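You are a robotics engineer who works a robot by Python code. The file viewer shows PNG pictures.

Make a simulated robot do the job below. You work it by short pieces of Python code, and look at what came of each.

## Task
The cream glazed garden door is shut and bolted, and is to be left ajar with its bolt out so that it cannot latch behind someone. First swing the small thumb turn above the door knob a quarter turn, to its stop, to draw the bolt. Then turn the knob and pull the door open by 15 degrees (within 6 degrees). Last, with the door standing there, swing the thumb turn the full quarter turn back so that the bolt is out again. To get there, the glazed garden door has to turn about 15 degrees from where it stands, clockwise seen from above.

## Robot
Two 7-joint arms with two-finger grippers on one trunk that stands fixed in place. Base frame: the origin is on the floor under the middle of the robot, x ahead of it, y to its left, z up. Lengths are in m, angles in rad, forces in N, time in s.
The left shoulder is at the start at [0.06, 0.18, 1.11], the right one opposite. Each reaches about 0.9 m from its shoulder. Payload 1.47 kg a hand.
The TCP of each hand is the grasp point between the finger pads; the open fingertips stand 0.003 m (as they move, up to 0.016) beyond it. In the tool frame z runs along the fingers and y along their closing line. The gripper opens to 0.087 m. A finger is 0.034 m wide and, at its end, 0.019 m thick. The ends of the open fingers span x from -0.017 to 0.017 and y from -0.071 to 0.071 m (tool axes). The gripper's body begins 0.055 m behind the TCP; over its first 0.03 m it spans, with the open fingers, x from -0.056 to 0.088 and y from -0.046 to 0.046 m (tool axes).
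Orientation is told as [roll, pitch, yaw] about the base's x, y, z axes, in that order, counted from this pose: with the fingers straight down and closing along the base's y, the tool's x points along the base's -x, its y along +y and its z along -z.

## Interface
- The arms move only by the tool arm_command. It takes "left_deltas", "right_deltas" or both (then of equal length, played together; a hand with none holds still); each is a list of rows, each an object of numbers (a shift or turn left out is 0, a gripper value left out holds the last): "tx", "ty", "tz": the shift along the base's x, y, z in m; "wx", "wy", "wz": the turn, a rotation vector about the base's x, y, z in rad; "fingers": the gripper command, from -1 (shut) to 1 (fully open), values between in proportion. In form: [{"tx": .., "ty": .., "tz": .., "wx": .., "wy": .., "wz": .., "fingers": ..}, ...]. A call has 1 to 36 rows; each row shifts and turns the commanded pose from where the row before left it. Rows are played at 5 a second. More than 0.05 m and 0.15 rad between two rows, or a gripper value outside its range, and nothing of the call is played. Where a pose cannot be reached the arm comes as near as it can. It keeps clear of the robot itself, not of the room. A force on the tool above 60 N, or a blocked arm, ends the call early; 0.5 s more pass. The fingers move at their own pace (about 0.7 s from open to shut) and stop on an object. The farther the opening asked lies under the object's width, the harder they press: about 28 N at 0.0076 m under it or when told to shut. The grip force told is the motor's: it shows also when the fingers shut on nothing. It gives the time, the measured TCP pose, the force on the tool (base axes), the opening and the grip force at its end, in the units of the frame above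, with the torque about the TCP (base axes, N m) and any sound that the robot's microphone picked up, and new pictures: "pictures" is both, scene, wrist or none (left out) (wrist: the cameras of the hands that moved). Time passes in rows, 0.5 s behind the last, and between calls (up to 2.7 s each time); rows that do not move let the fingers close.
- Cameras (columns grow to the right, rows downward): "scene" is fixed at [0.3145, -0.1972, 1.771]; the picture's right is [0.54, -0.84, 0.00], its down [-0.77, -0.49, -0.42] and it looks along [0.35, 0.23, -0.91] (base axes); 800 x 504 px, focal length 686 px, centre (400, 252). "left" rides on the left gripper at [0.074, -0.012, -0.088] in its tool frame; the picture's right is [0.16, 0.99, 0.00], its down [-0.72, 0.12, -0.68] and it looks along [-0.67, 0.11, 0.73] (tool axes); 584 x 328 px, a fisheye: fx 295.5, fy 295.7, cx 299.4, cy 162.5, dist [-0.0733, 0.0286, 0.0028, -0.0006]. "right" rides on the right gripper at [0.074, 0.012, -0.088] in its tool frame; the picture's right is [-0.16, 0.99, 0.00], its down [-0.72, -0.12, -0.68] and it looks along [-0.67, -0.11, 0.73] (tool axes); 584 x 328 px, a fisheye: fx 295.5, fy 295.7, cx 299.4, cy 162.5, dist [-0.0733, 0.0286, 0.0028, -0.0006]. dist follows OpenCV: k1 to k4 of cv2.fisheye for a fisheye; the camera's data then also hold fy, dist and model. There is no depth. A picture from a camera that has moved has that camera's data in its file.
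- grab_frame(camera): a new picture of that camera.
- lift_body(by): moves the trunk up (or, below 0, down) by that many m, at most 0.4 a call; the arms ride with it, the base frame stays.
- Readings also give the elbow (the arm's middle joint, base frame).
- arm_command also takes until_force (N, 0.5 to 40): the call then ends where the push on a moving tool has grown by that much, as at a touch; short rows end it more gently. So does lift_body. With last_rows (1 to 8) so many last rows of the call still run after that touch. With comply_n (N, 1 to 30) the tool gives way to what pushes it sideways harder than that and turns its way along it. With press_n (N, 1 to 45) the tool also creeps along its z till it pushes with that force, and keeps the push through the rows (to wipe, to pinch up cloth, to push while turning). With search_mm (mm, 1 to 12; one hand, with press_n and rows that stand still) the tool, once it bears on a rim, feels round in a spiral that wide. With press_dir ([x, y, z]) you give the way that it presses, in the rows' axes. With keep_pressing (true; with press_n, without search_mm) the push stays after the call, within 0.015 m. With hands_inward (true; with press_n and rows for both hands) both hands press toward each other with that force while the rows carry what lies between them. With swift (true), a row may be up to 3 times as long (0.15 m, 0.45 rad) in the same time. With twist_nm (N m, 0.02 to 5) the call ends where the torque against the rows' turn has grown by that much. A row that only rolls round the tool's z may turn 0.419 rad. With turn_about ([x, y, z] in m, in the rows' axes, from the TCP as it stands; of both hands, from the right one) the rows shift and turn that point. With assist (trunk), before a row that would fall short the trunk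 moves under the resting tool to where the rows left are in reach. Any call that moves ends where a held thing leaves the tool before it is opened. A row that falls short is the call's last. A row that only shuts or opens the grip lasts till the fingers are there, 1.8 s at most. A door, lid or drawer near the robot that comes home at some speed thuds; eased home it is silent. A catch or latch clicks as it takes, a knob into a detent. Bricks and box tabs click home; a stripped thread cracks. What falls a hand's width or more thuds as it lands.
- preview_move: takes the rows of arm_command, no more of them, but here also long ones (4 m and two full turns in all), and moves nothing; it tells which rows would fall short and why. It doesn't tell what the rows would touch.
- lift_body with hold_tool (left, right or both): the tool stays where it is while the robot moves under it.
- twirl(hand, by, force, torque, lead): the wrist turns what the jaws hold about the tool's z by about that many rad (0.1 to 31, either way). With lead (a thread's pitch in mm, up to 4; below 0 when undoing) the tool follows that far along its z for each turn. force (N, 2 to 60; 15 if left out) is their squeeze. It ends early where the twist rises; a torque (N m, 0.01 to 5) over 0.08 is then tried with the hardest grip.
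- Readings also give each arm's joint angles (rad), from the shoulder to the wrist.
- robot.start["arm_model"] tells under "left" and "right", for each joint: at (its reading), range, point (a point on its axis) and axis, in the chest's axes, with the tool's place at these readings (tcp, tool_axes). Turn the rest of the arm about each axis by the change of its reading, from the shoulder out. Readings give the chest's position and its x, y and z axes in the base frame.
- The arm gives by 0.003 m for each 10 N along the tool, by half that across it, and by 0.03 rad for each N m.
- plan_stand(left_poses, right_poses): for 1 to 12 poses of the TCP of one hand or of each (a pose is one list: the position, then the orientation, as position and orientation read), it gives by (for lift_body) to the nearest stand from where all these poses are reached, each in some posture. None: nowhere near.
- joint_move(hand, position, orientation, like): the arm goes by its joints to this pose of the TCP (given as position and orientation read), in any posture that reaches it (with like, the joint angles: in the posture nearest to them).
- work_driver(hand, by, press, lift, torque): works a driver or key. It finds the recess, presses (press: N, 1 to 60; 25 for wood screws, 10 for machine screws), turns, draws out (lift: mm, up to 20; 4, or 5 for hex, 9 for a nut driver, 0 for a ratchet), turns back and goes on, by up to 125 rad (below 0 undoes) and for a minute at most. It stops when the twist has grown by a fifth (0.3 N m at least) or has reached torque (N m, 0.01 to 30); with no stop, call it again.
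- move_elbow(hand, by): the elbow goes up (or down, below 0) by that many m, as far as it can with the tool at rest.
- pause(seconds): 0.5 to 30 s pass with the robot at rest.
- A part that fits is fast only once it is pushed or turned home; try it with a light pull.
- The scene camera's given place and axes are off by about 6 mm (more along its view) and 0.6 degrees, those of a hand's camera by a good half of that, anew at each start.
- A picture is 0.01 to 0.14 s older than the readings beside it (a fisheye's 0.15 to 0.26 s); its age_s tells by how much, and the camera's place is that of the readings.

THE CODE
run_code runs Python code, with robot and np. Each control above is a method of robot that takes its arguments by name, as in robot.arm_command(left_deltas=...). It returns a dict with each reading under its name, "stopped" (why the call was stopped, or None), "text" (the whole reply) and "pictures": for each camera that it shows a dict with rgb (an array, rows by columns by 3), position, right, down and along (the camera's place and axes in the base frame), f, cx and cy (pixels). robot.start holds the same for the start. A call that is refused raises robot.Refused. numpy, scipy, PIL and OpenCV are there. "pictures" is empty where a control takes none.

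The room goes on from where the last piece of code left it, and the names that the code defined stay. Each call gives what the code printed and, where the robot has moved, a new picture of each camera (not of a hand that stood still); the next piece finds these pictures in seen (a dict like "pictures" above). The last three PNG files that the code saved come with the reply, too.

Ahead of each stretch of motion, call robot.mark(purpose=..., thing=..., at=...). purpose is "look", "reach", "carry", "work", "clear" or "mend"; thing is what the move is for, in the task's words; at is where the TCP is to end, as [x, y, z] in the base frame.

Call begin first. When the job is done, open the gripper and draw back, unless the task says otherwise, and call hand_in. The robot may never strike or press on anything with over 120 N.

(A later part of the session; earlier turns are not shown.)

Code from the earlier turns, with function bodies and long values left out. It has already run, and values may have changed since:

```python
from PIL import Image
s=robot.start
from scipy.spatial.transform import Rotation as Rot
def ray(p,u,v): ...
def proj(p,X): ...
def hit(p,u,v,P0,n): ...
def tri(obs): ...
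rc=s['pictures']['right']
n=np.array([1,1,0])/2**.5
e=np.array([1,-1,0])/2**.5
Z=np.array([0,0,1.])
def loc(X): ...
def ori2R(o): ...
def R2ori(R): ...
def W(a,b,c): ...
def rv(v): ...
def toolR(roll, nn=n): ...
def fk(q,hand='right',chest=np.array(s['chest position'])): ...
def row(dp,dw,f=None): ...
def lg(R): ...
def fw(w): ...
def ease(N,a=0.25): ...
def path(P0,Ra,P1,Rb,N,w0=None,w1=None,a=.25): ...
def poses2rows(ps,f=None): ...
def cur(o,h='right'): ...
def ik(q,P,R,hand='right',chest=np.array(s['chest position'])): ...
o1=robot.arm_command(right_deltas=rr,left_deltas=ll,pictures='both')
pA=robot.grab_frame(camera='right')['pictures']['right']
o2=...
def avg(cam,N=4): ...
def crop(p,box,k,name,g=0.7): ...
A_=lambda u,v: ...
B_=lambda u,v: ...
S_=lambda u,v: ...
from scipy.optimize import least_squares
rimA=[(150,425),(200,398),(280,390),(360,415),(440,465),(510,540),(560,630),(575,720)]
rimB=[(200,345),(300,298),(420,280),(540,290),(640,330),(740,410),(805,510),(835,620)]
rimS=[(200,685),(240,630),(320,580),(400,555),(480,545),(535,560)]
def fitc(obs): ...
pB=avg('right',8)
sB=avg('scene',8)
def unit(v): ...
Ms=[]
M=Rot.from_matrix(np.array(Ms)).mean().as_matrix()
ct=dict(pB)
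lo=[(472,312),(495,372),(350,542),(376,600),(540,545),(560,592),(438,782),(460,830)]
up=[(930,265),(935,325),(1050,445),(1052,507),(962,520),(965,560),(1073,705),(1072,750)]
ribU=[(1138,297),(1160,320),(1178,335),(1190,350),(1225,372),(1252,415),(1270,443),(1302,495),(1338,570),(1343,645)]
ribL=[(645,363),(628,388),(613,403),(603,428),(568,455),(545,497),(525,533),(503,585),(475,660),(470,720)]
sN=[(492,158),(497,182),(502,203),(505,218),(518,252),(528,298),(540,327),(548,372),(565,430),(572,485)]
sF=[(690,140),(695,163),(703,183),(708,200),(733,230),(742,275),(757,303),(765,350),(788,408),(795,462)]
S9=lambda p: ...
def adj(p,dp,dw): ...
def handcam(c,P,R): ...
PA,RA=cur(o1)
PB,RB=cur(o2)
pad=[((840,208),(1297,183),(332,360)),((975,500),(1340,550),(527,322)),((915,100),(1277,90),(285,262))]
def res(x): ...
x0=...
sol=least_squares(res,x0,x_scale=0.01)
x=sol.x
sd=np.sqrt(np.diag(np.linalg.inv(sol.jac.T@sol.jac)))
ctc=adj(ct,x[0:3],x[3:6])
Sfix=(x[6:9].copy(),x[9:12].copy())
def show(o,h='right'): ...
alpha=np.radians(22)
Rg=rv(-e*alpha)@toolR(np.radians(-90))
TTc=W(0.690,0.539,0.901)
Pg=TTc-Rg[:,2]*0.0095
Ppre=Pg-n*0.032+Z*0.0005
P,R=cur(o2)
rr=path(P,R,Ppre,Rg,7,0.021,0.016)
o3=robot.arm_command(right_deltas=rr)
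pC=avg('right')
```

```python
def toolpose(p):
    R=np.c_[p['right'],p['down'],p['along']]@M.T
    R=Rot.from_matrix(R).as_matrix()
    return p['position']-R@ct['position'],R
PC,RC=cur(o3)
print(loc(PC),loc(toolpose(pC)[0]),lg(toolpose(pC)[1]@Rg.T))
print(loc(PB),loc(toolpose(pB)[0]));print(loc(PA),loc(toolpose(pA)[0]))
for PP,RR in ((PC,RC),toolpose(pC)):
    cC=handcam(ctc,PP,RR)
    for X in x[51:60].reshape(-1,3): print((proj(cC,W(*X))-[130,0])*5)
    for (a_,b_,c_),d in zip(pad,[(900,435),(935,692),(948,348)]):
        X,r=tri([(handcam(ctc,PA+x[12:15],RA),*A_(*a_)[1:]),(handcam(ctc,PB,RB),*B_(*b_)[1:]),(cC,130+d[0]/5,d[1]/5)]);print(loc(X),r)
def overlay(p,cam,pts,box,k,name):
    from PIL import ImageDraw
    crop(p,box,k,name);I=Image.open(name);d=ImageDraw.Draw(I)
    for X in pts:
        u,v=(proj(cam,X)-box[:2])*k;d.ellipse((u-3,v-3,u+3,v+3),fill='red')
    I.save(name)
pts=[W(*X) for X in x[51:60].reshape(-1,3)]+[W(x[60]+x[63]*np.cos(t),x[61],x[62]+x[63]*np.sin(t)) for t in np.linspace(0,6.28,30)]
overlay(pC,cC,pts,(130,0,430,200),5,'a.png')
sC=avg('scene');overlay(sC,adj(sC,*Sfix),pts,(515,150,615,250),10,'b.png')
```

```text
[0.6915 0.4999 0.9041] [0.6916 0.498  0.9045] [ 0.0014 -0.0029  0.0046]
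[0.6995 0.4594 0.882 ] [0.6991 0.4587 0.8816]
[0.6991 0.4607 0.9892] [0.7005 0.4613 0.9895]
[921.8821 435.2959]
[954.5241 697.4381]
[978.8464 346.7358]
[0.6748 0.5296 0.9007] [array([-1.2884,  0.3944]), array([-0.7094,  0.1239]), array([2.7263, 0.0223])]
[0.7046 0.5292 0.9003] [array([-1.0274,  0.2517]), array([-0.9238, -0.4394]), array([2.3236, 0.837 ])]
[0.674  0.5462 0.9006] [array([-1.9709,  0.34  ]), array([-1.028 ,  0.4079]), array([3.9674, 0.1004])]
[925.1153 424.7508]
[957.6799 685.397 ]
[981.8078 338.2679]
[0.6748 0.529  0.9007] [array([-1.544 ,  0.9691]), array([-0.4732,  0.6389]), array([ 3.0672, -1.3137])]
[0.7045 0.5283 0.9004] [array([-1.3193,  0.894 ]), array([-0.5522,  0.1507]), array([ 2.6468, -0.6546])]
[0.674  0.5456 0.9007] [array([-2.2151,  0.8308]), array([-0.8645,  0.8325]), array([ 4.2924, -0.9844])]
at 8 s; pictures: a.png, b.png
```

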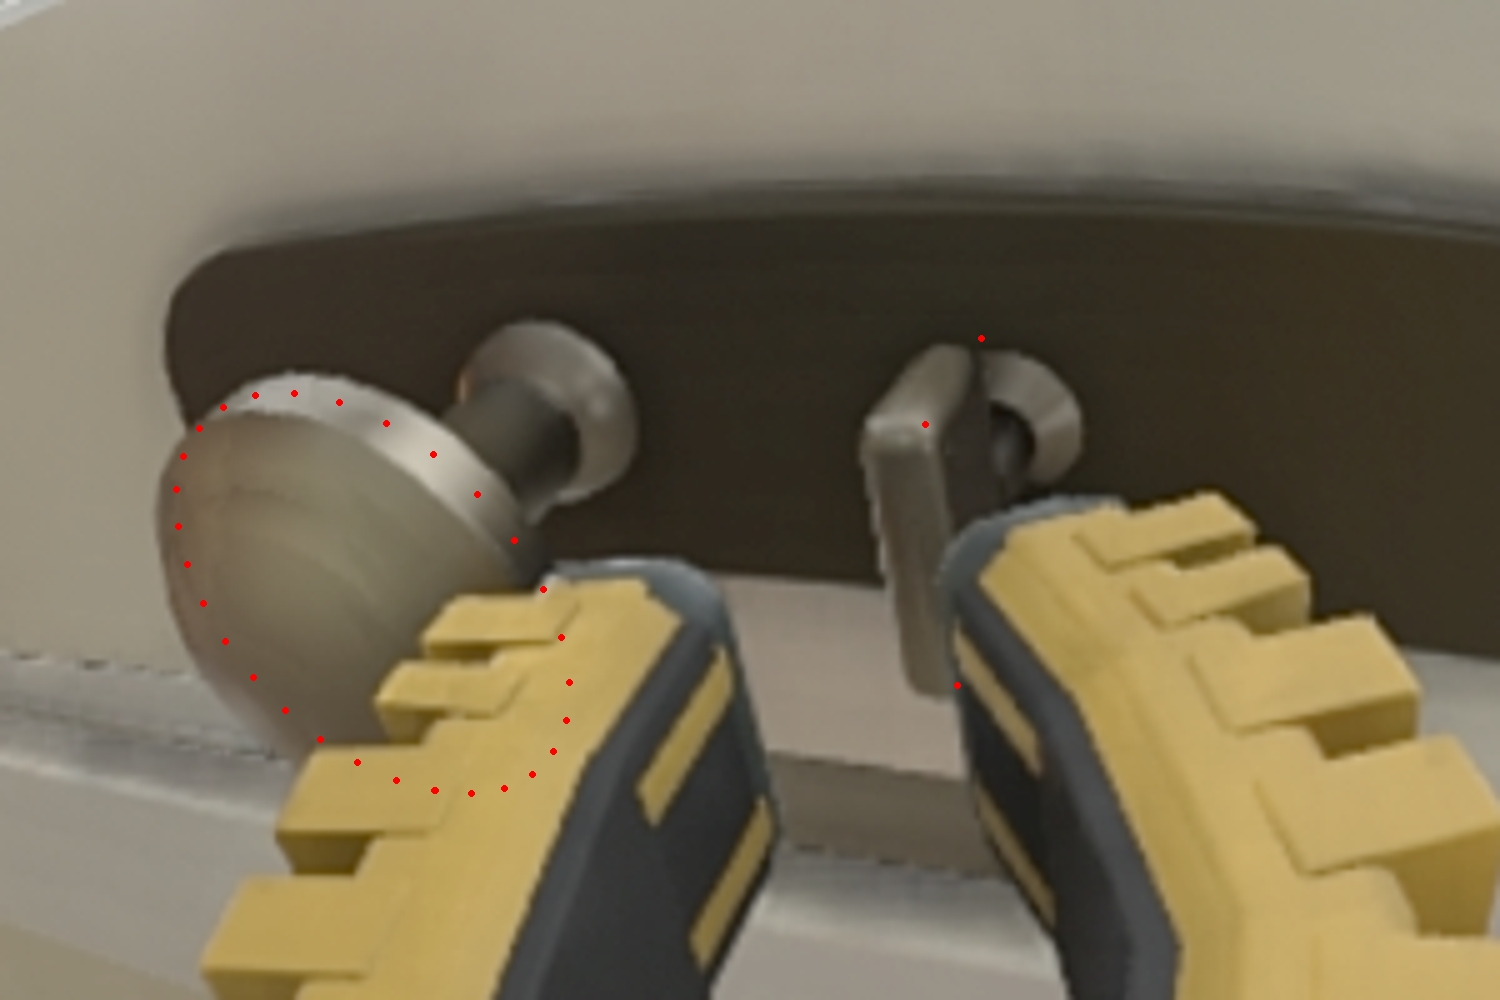

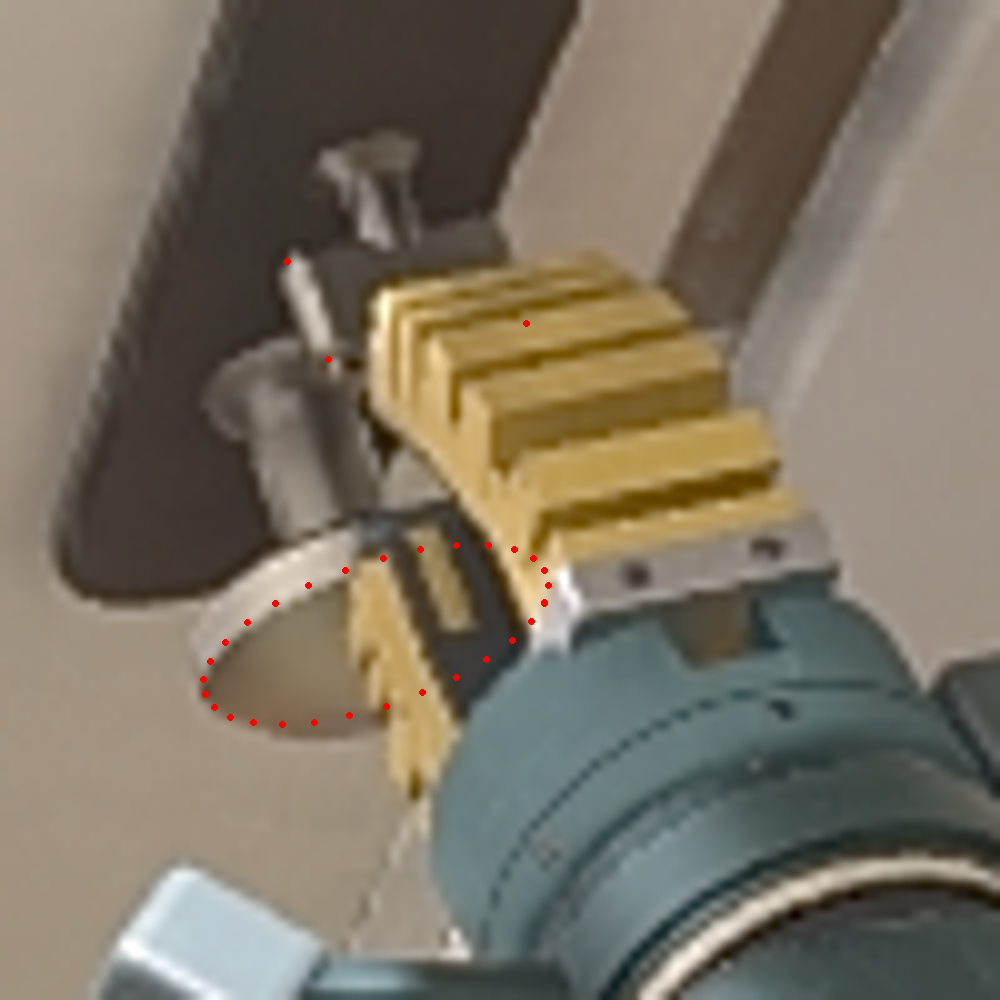

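```python
d=W(-0.0014,0.030,-0.001)
rr=path(np.zeros(3),Rg,d,Rg,7)
o4=robot.arm_command(right_deltas=rr,until_force=6);show(o4)
pD=avg('right',2);crop(pD,(130,40,430,240),5,'a.png')
if o4['stopped'] is None:
    o5=robot.arm_command(right_deltas=[row([0,0,0],[0,0,0],-1)]*3);show(o5)
    pE=avg('right',2);crop(pE,(130,40,430,240),5,'b.png')
```

```text
t 9.3 stopped None | loc [0.6884 0.5274 0.9019] F [ 0.3536 -0.0707  0.2   ] T [-0.0212  0.0212  0.01  ] w 0.0184 g 4.9 q [0.222, 1.234, 0.351, 0.761, 0.677, 0.579, -0.061]
    right joints allow a turn about the tool's z of: [3.142, -3.491]
t 10.4 stopped None | loc [0.688  0.5262 0.9025] F [-1.0607 -3.182   0.5   ] T [ 0.2687  0.     -0.02  ] w 0.0035 g 29.5 q [0.23, 1.232, 0.365, 0.773, 0.684, 0.571, -0.079]
    right joints allow a turn about the tool's z of: [3.142, -3.491]
at 10 s; pictures: scene, right, a.png, b.png
```

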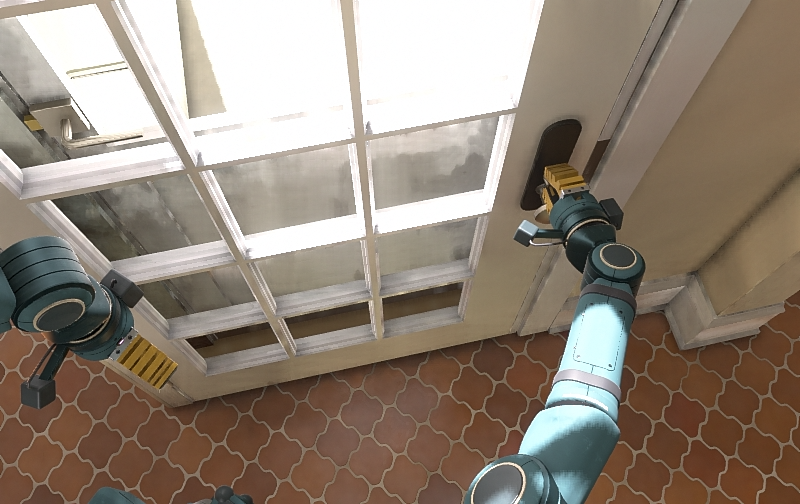

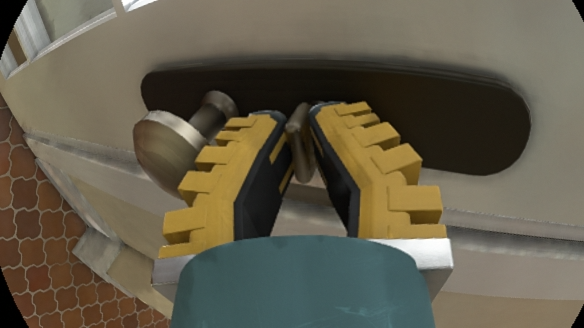

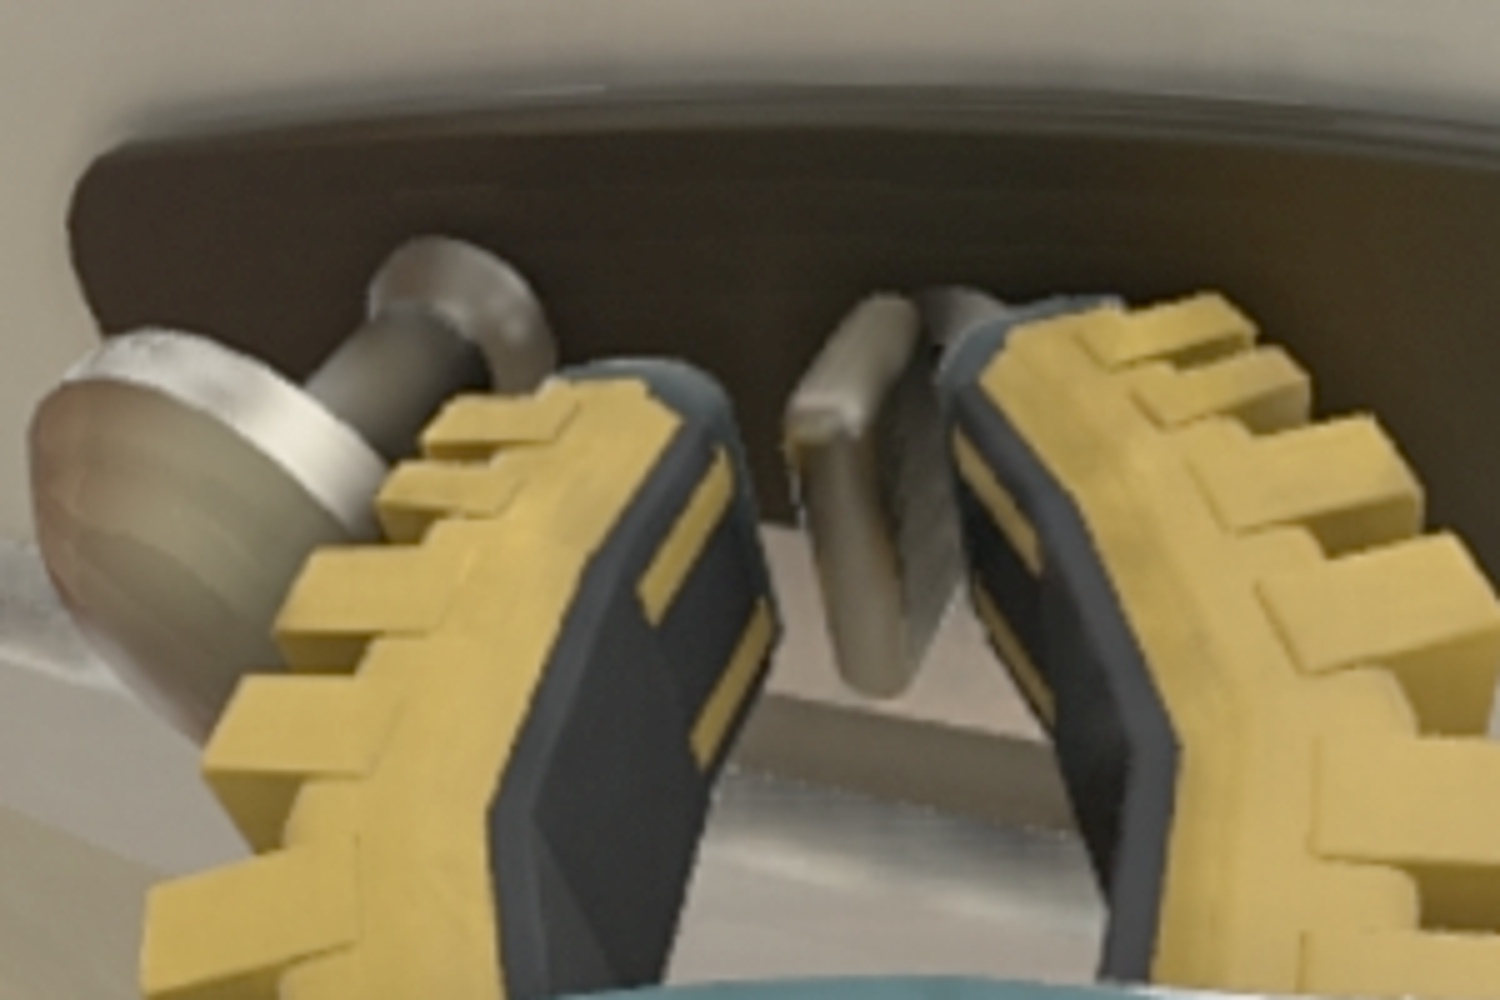

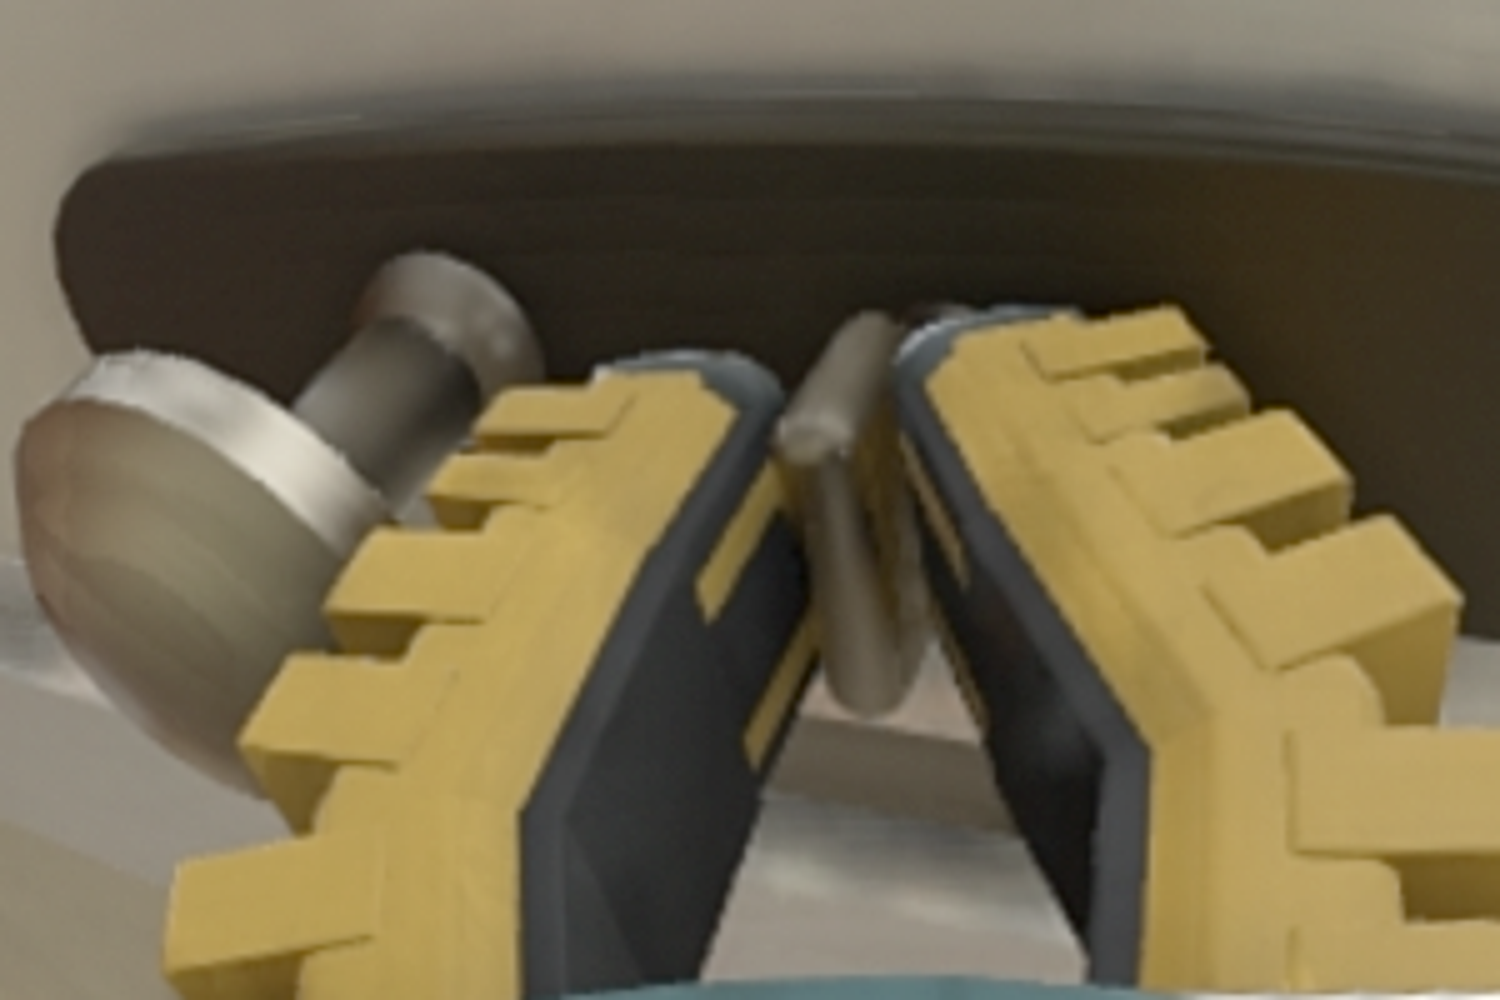

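```python
PADS=x[51:60].reshape(-1,3).copy();KNOB=x[60:].copy()
def fitshift(cam,pp,rim):
    def f(d):
        r=[]
        for X,u in zip(PADS,pp): r+=list(proj(cam,W(*(X+d)))-u)
        C=W(*(KNOB[:3]+d));r+=[(np.linalg.norm(hit(cam,*u,C,n)-C)-KNOB[3])/0.0007 for u in rim]
        return r
    r=least_squares(f,np.zeros(3),x_scale=.01);return r.x,r.fun
c5=lambda L:[np.array([130+u/5,40+v/5]) for u,v in L]
print(fitshift(handcam(ctc,*cur(o4)),c5([(825,420),(875,692),(892,298)]),c5([(62,385),(120,385),(200,420),(280,470),(350,535)])))
print(fitshift(handcam(ctc,*cur(o5)),c5([(815,438),(866,710),(878,315)]),c5([(52,405),(110,405),(190,440),(270,492),(335,555)])))
def arc(P,R,C,ax,ang,N,a=.25):
    return [(C+rv(ax*ang*t)@(P-C),rv(ax*ang*t)@R) for t in ease(N,a)]
P,R=cur(o5)
AX=W(0.689,0.537,0.899)
robot.mark(purpose='work',thing='thumb turn',at=[float(v) for v in AX+rv(-n*np.pi/2)@(P-AX)])
o6=robot.arm_command(right_deltas=poses2rows(arc(P,R,AX,n,np.radians(-30),8)),twist_nm=0.5);show(o6)
def rollof(o,Rref,nn=n): return np.degrees(lg(cur(o)[1]@Rref.T)@nn)
print(rollof(o6,Rg))
```

```text
(array([-0.0011,  0.0009, -0.0014]), array([-0.8222,  0.9286, -0.724 ,  1.273 ,  0.9955,  0.3673, -0.5965,
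       -1.0893, -1.6659, -0.2791,  0.6393]))
(array([-0.0009, -0.0018, -0.0012]), array([-1.2125,  1.0076, -0.7593,  1.0761,  1.4429,  0.1399, -0.675 ,
       -0.8746, -1.215 , -0.1165,  0.1817]))
t 11.5 stopped stopped in row 3 (right hand): the torque grew by the amount asked; the commanded pose is now the measured one | loc [0.6881 0.526  0.9025] F [ 0.495  -0.7778 -0.1   ] T [0.2687 0.3818 0.04  ] w 0.0028 g 29.2 q [0.243, 1.225, 0.389, 0.801, 0.688, 0.538, -0.127]
    right joints allow a turn about the tool's z of: [3.316, -3.491]
    stopped in row 3 (right hand): the torque grew by the amount asked; the commanded pose is now the measured one
-1.7192063751697402
at 11 s; pictures: scene
```

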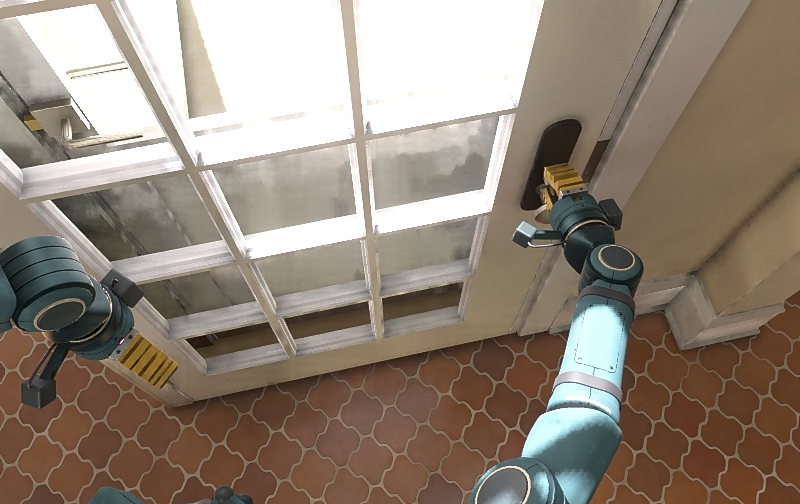

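```python
pF=avg('right',2);crop(pF,(130,40,430,240),5,'a.png')
OUT=np.array([hit(ctc,*u,[0.0165,0,0],[1,0,0]) for u in c5([(500,390),(472,432),(448,455),(425,492),(372,532),(325,607),(288,658),(238,745),(177,862)])])
print(OUT)
def fingerpts(extra=0):
    zs=np.linspace(OUT[-1,2],OUT[0,2],40);ys=-np.interp(zs,OUT[::-1,2],OUT[::-1,1])+extra*(zs+.06)/.07
    return np.array([[xx,sg*y,z] for y,z in zip(ys,zs) for xx in np.linspace(-.017,.017,9) for sg in(1,-1)]+[[sx*.017,y*t,z] for y,z in zip(ys,zs) for t in np.linspace(-1,1,9) for sx in(1,-1)])
KC=W(0.689,0.513,0.8385)
def clear(P,R,extra=0):
    X=fingerpts(extra)@R.T+P-KC;dn=X@n;r=np.linalg.norm(X-np.outer(dn,n),axis=1)
    prof=np.array([(0.0275,t) for t in np.linspace(0,.007,5)]+[(0.0275*t,-0.011*(1-t*t)) for t in np.linspace(0,1,20)])
    dd=np.hypot(r[:,None]-prof[:,0],dn[:,None]-prof[:,1]).min(1)
    ins=(r<.0275)&(dn>0)&(dn<.007)
    return np.where(ins,-dd,dd).min()
SH=np.array([0.0599,-0.1805,1.002])
P5,R5=cur(o5);tipT=R5.T@(AX-P5);print(tipT)
def ttpose(th):
    a=np.radians(np.interp(th,[0,15,30,45,70,90],[22,21,18,13,7,4]));b=np.radians(np.interp(th,[0,30,50,90],[0,6,6,4]))
    R=rv(n*np.radians(th))@rv(-Z*b)@rv(-e*a)@toolR(-np.pi/2)
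    return AX-R@tipT,R
for th in range(0,100,10):
    P,R=ttpose(th);print(th,loc(R[:,2]),round(clear(P,R),4),round(np.linalg.norm(P-R[:,2]*.1924-SH),4))
ps=[cur(o6)]+[ttpose(t) for t in np.linspace(2,90,20)]
print(robot.preview_move(right_deltas=poses2rows(ps))['text'])
```

```text
[[ 0.0165 -0.0277  0.0132]
 [ 0.0165 -0.029   0.0075]
 [ 0.0165 -0.0306  0.0048]
 [ 0.0165 -0.0315  0.0002]
 [ 0.0165 -0.0351 -0.004 ]
 [ 0.0165 -0.0369 -0.0122]
 [ 0.0165 -0.0385 -0.0172]
 [ 0.0165 -0.0401 -0.0255]
 [ 0.0165 -0.0419 -0.0355]]
[-0.001   0.0006  0.0113]
0 [-0.      0.9272 -0.3746] 0.0065 0.6758
10 [-0.0312  0.9309 -0.3639] 0.0054 0.6802
20 [-0.0554  0.9374 -0.3438] 0.0029 0.6834
30 [-0.0684  0.9458 -0.3173] 0.0021 0.6846
40 [-0.0853  0.9621 -0.259 ] 0.0026 0.686
50 [-0.0909  0.9735 -0.2098] 0.006 0.6863
60 [-0.0942  0.982  -0.1636] 0.0104 0.6867
70 [-0.0849  0.9888 -0.123 ] 0.0148 0.6854
80 [-0.0808  0.9923 -0.0936] 0.0174 0.6851
90 [-0.0698  0.9951 -0.0696] 0.0181 0.6837
every row is in reach
at 11 s; pictures: scene, a.png
```

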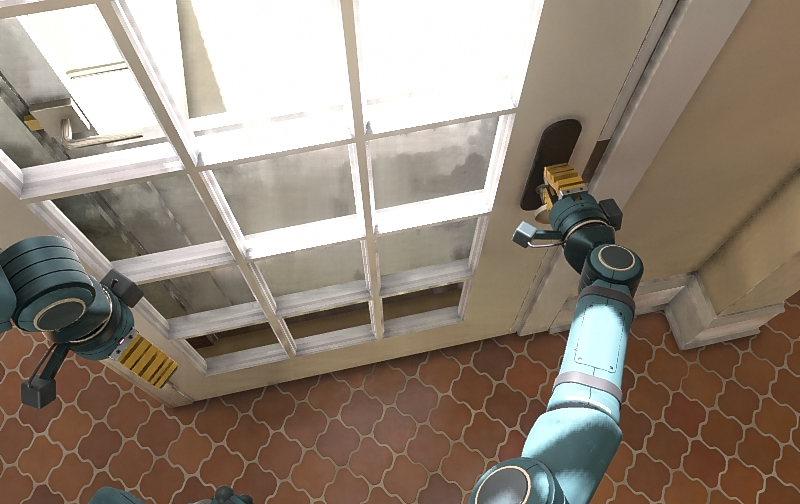

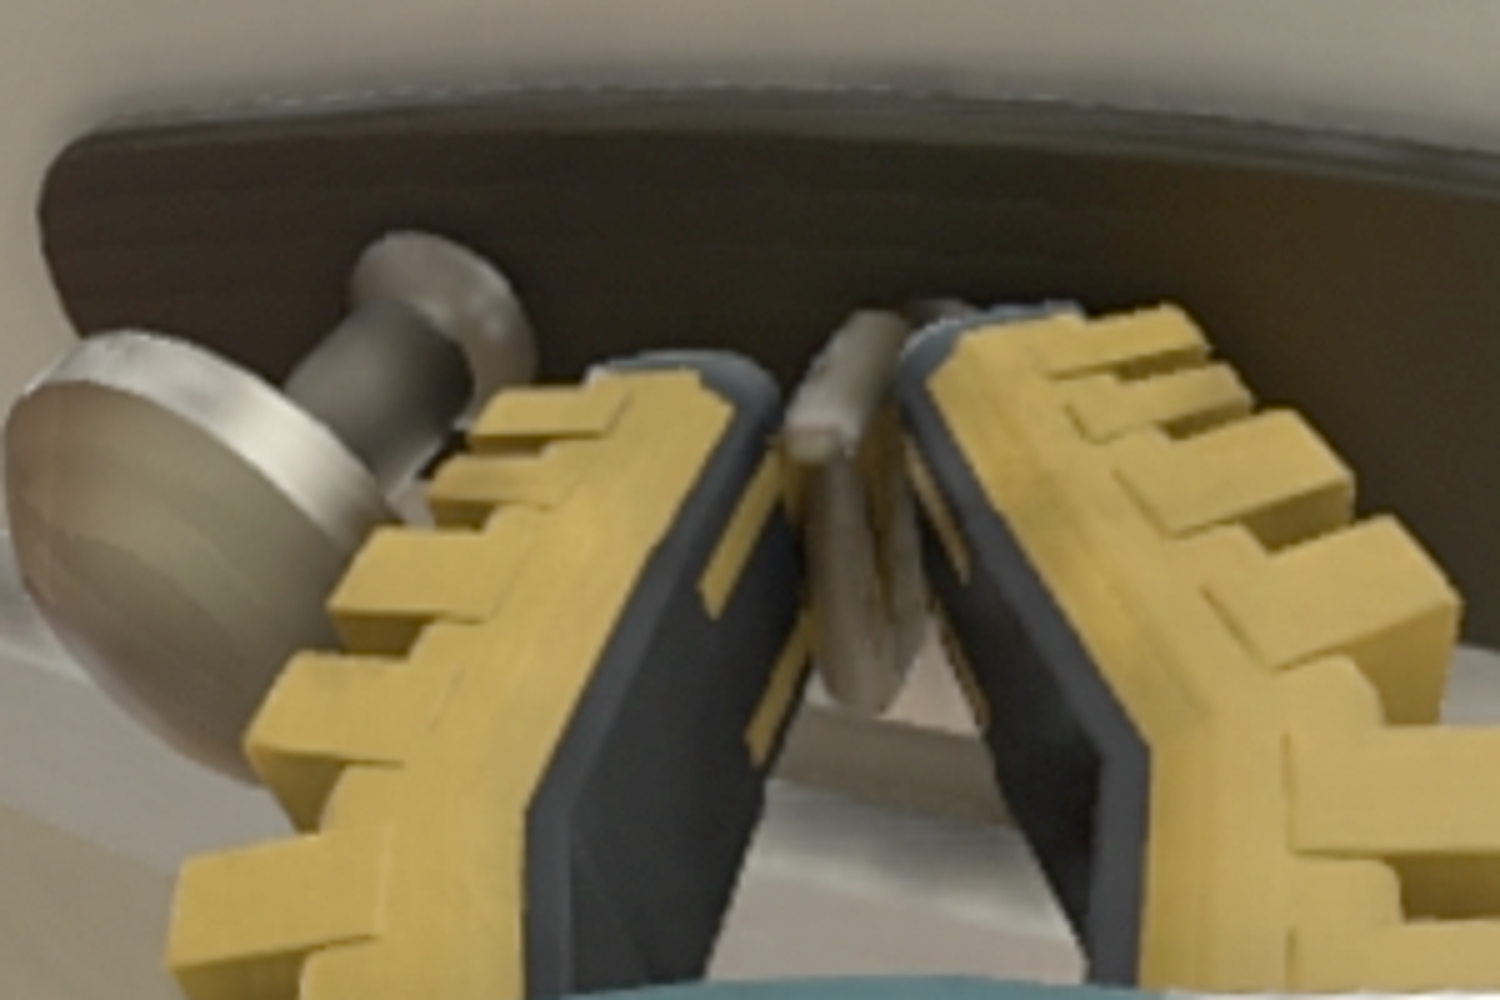

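```python
def ttpose(th):
    a=np.radians(np.interp(th,[0,15,30,45,70,90],[22,22,19.5,14.5,8,5]));b=np.radians(np.interp(th,[0,30,50,90],[0,6,6,6]))
    R=rv(n*np.radians(th))@rv(-Z*b)@rv(-e*a)@toolR(-np.pi/2)
    return AX-R@tipT,R
def ang(o,ee=e):
    X=cur(o)[1][:,0];return np.degrees(np.arctan2(X[2],-X@ee))
robot.mark(purpose='work',thing='thumb turn',at=[float(v) for v in ttpose(90)[0]])
ps=[cur(o6)]+[ttpose(t) for t in (0.5,3,6,10,15,20,25,30)]
o7=robot.arm_command(right_deltas=poses2rows(ps),twist_nm=0.88,pictures='wrist');show(o7);print(ang(o7))
pF=avg('right',2);crop(pF,(130,40,430,240),5,'a.png')
```

```text
t 13.4 stopped None | loc [0.6899 0.5286 0.9042] F [ 0.2828 -3.1113  0.    ] T [ 0.3182 -0.0495  0.04  ] w 0.004 g 29.6 q [0.194, 1.288, 0.265, 0.625, 0.752, 0.745, 0.452]
    right joints allow a turn about the tool's z of: [2.618, -3.84]
28.867119745857444
at 13 s; pictures: scene, right, a.png
```

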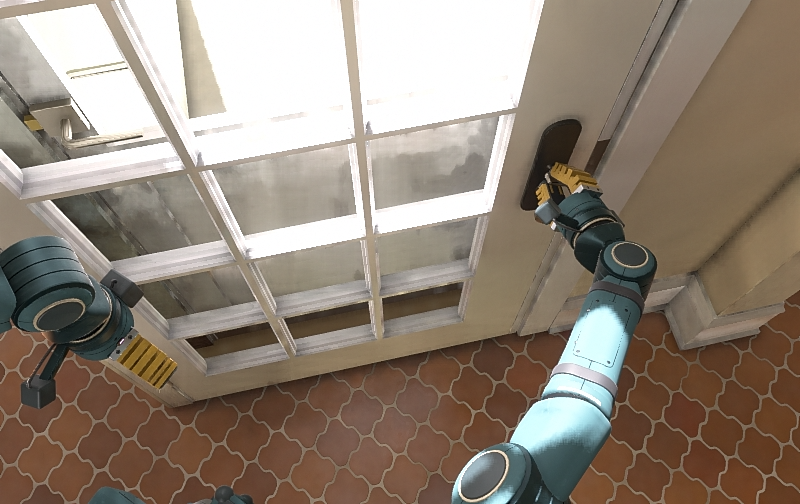

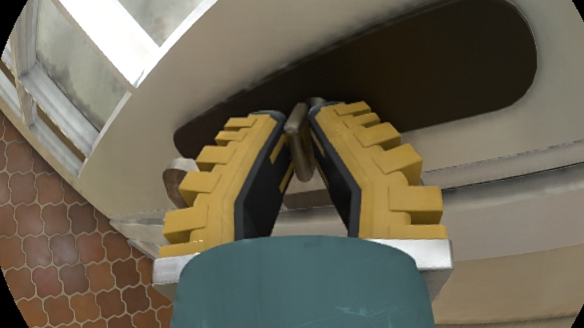

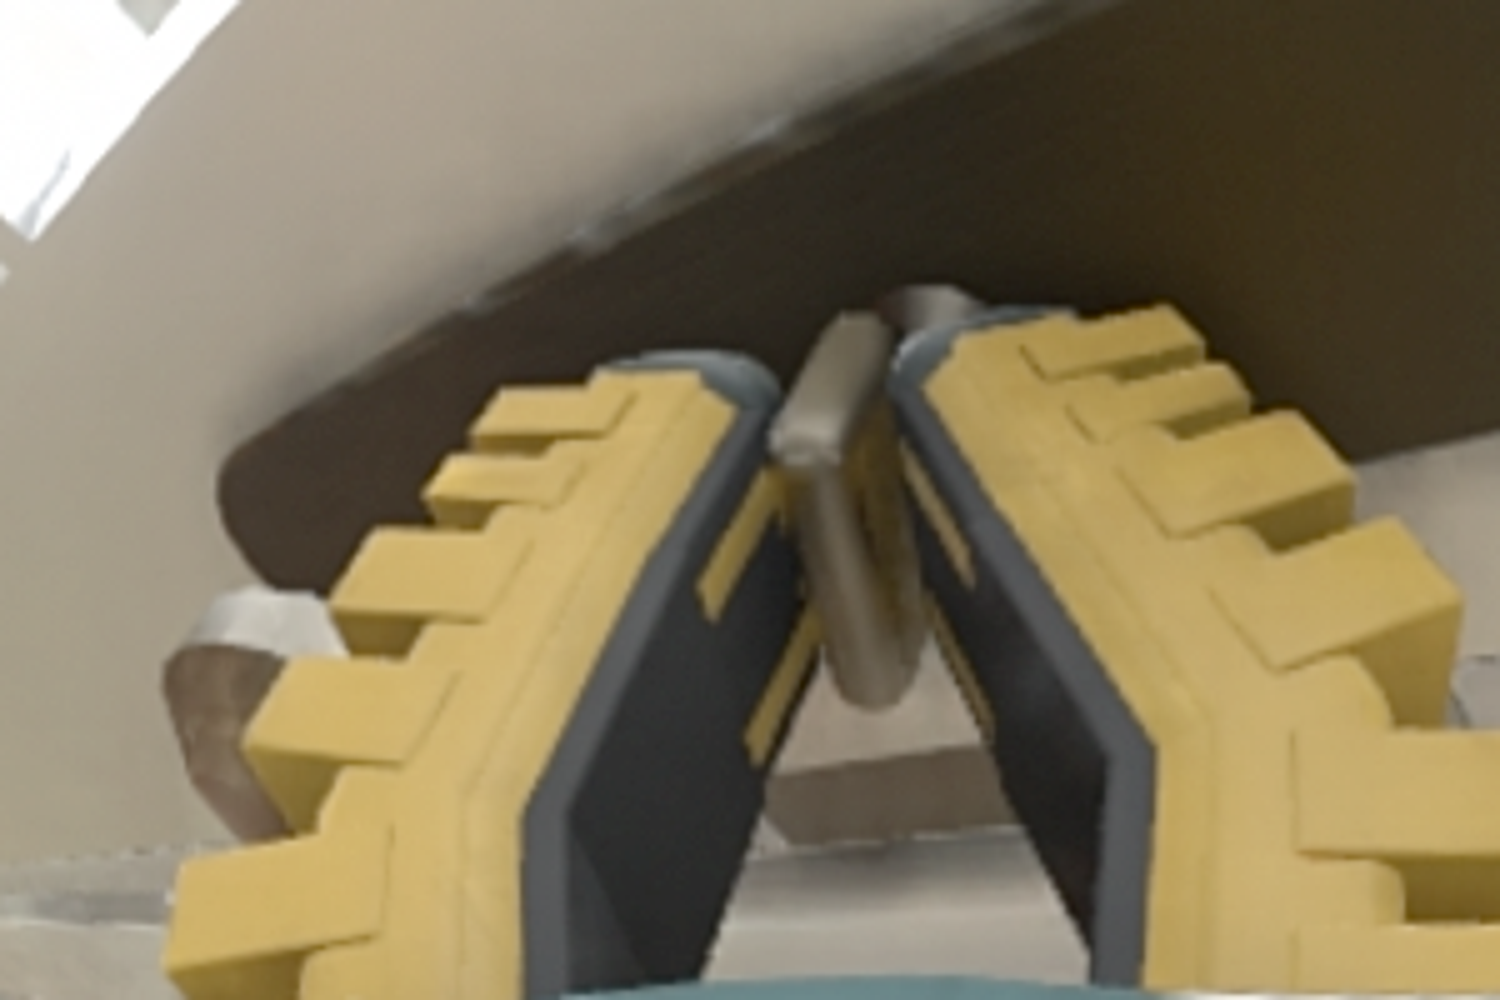

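```python
ps=[ttpose(t) for t in (30,33,38,44,51,58,65,72,78,83,86.5,89,91,92.5,94,95)]
o8=robot.arm_command(right_deltas=poses2rows(ps),twist_nm=0.35,pictures='wrist');show(o8);print(ang(o8))
pG=avg('right',2);crop(pG,(130,40,430,240),5,'a.png')
```

```text
t 16.8 stopped stopped in row 15 (right hand): the torque grew by the amount asked; the commanded pose is now the measured one | loc [0.6908 0.5269 0.9025] F [-0.4243 -1.5556  0.2   ] T [-0.0141 -0.2546  0.01  ] w 0.0001 g 27.8 q [0.262, 1.36, 0.37, 0.62, 1.018, 0.805, 1.203]
    right joints allow a turn about the tool's z of: [1.745, -4.538]
    stopped in row 15 (right hand): the torque grew by the amount asked; the commanded pose is now the measured one
91.10834478482786
at 17 s; pictures: scene, right, a.png
```

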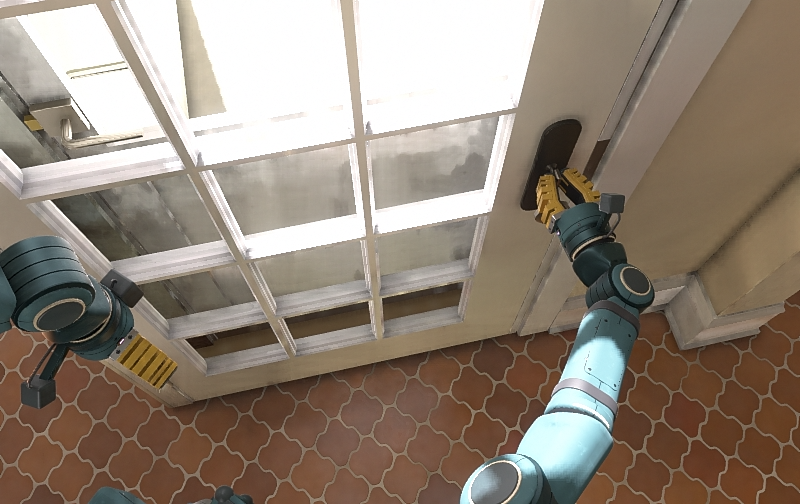

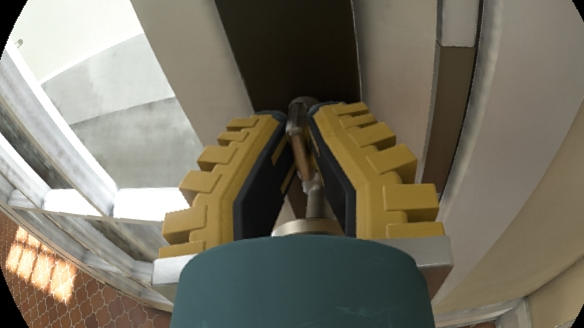

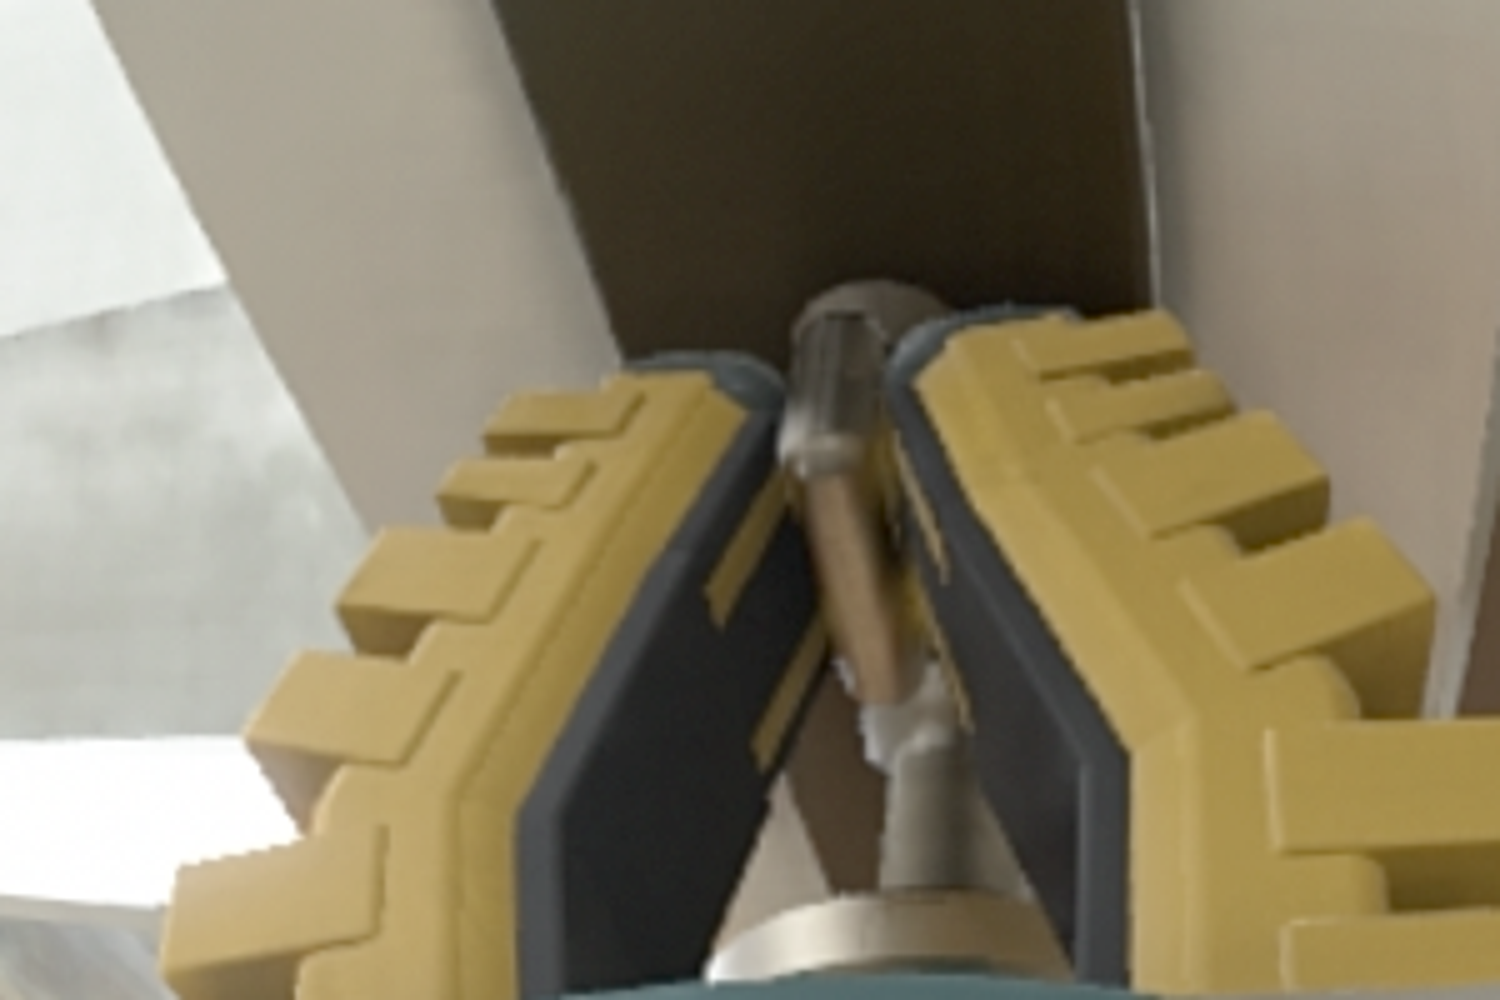

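```python
P8,R8=cur(o8)
Rk=toolR(0.);Pk=W(0.6895,0.518,0.8385)
robot.mark(purpose='reach',thing='door knob',at=[float(v) for v in Pk])
Pm=W(0.6898,0.518,0.900);Rm=rv(lg(Rk@R8.T)*.25)@R8
r1=path(P8,R8,Pm,Rm,5)
for r in r1:r['fingers']=fw(0.076)
r2=path(Pm,Rm,Pk,Rk,9,a=.35)
o9=robot.arm_command(right_deltas=[row([0,0,0],[0,0,0],fw(0.076))]+r1[:]+r2,pictures='wrist');show(o9);print(ang(o9))
pH=avg('right',2);sH=avg('scene',3)
pts=[W(0.6895+.027*np.cos(t),0.513,0.8385+.027*np.sin(t)) for t in np.linspace(0,6.28,30)]
overlay(pH,handcam(ctc,*cur(o9)),pts,(130,40,480,260),4,'a.png');crop(sH,(500,150,620,270),9,'b.png')
```

```text
t 20.9 stopped None | loc [0.6897 0.5192 0.8381] F [ 0.0707  0.3536 -0.1   ] T [-0.0071 -0.0212 -0.01  ] w 0.0769 g 2.3 q [0.361, 1.466, 0.527, 0.696, 1.143, 0.73, 0.867]
    right joints allow a turn about the tool's z of: [2.094, -4.363]
90.44792046562466
at 21 s; pictures: scene, right, a.png, b.png
```

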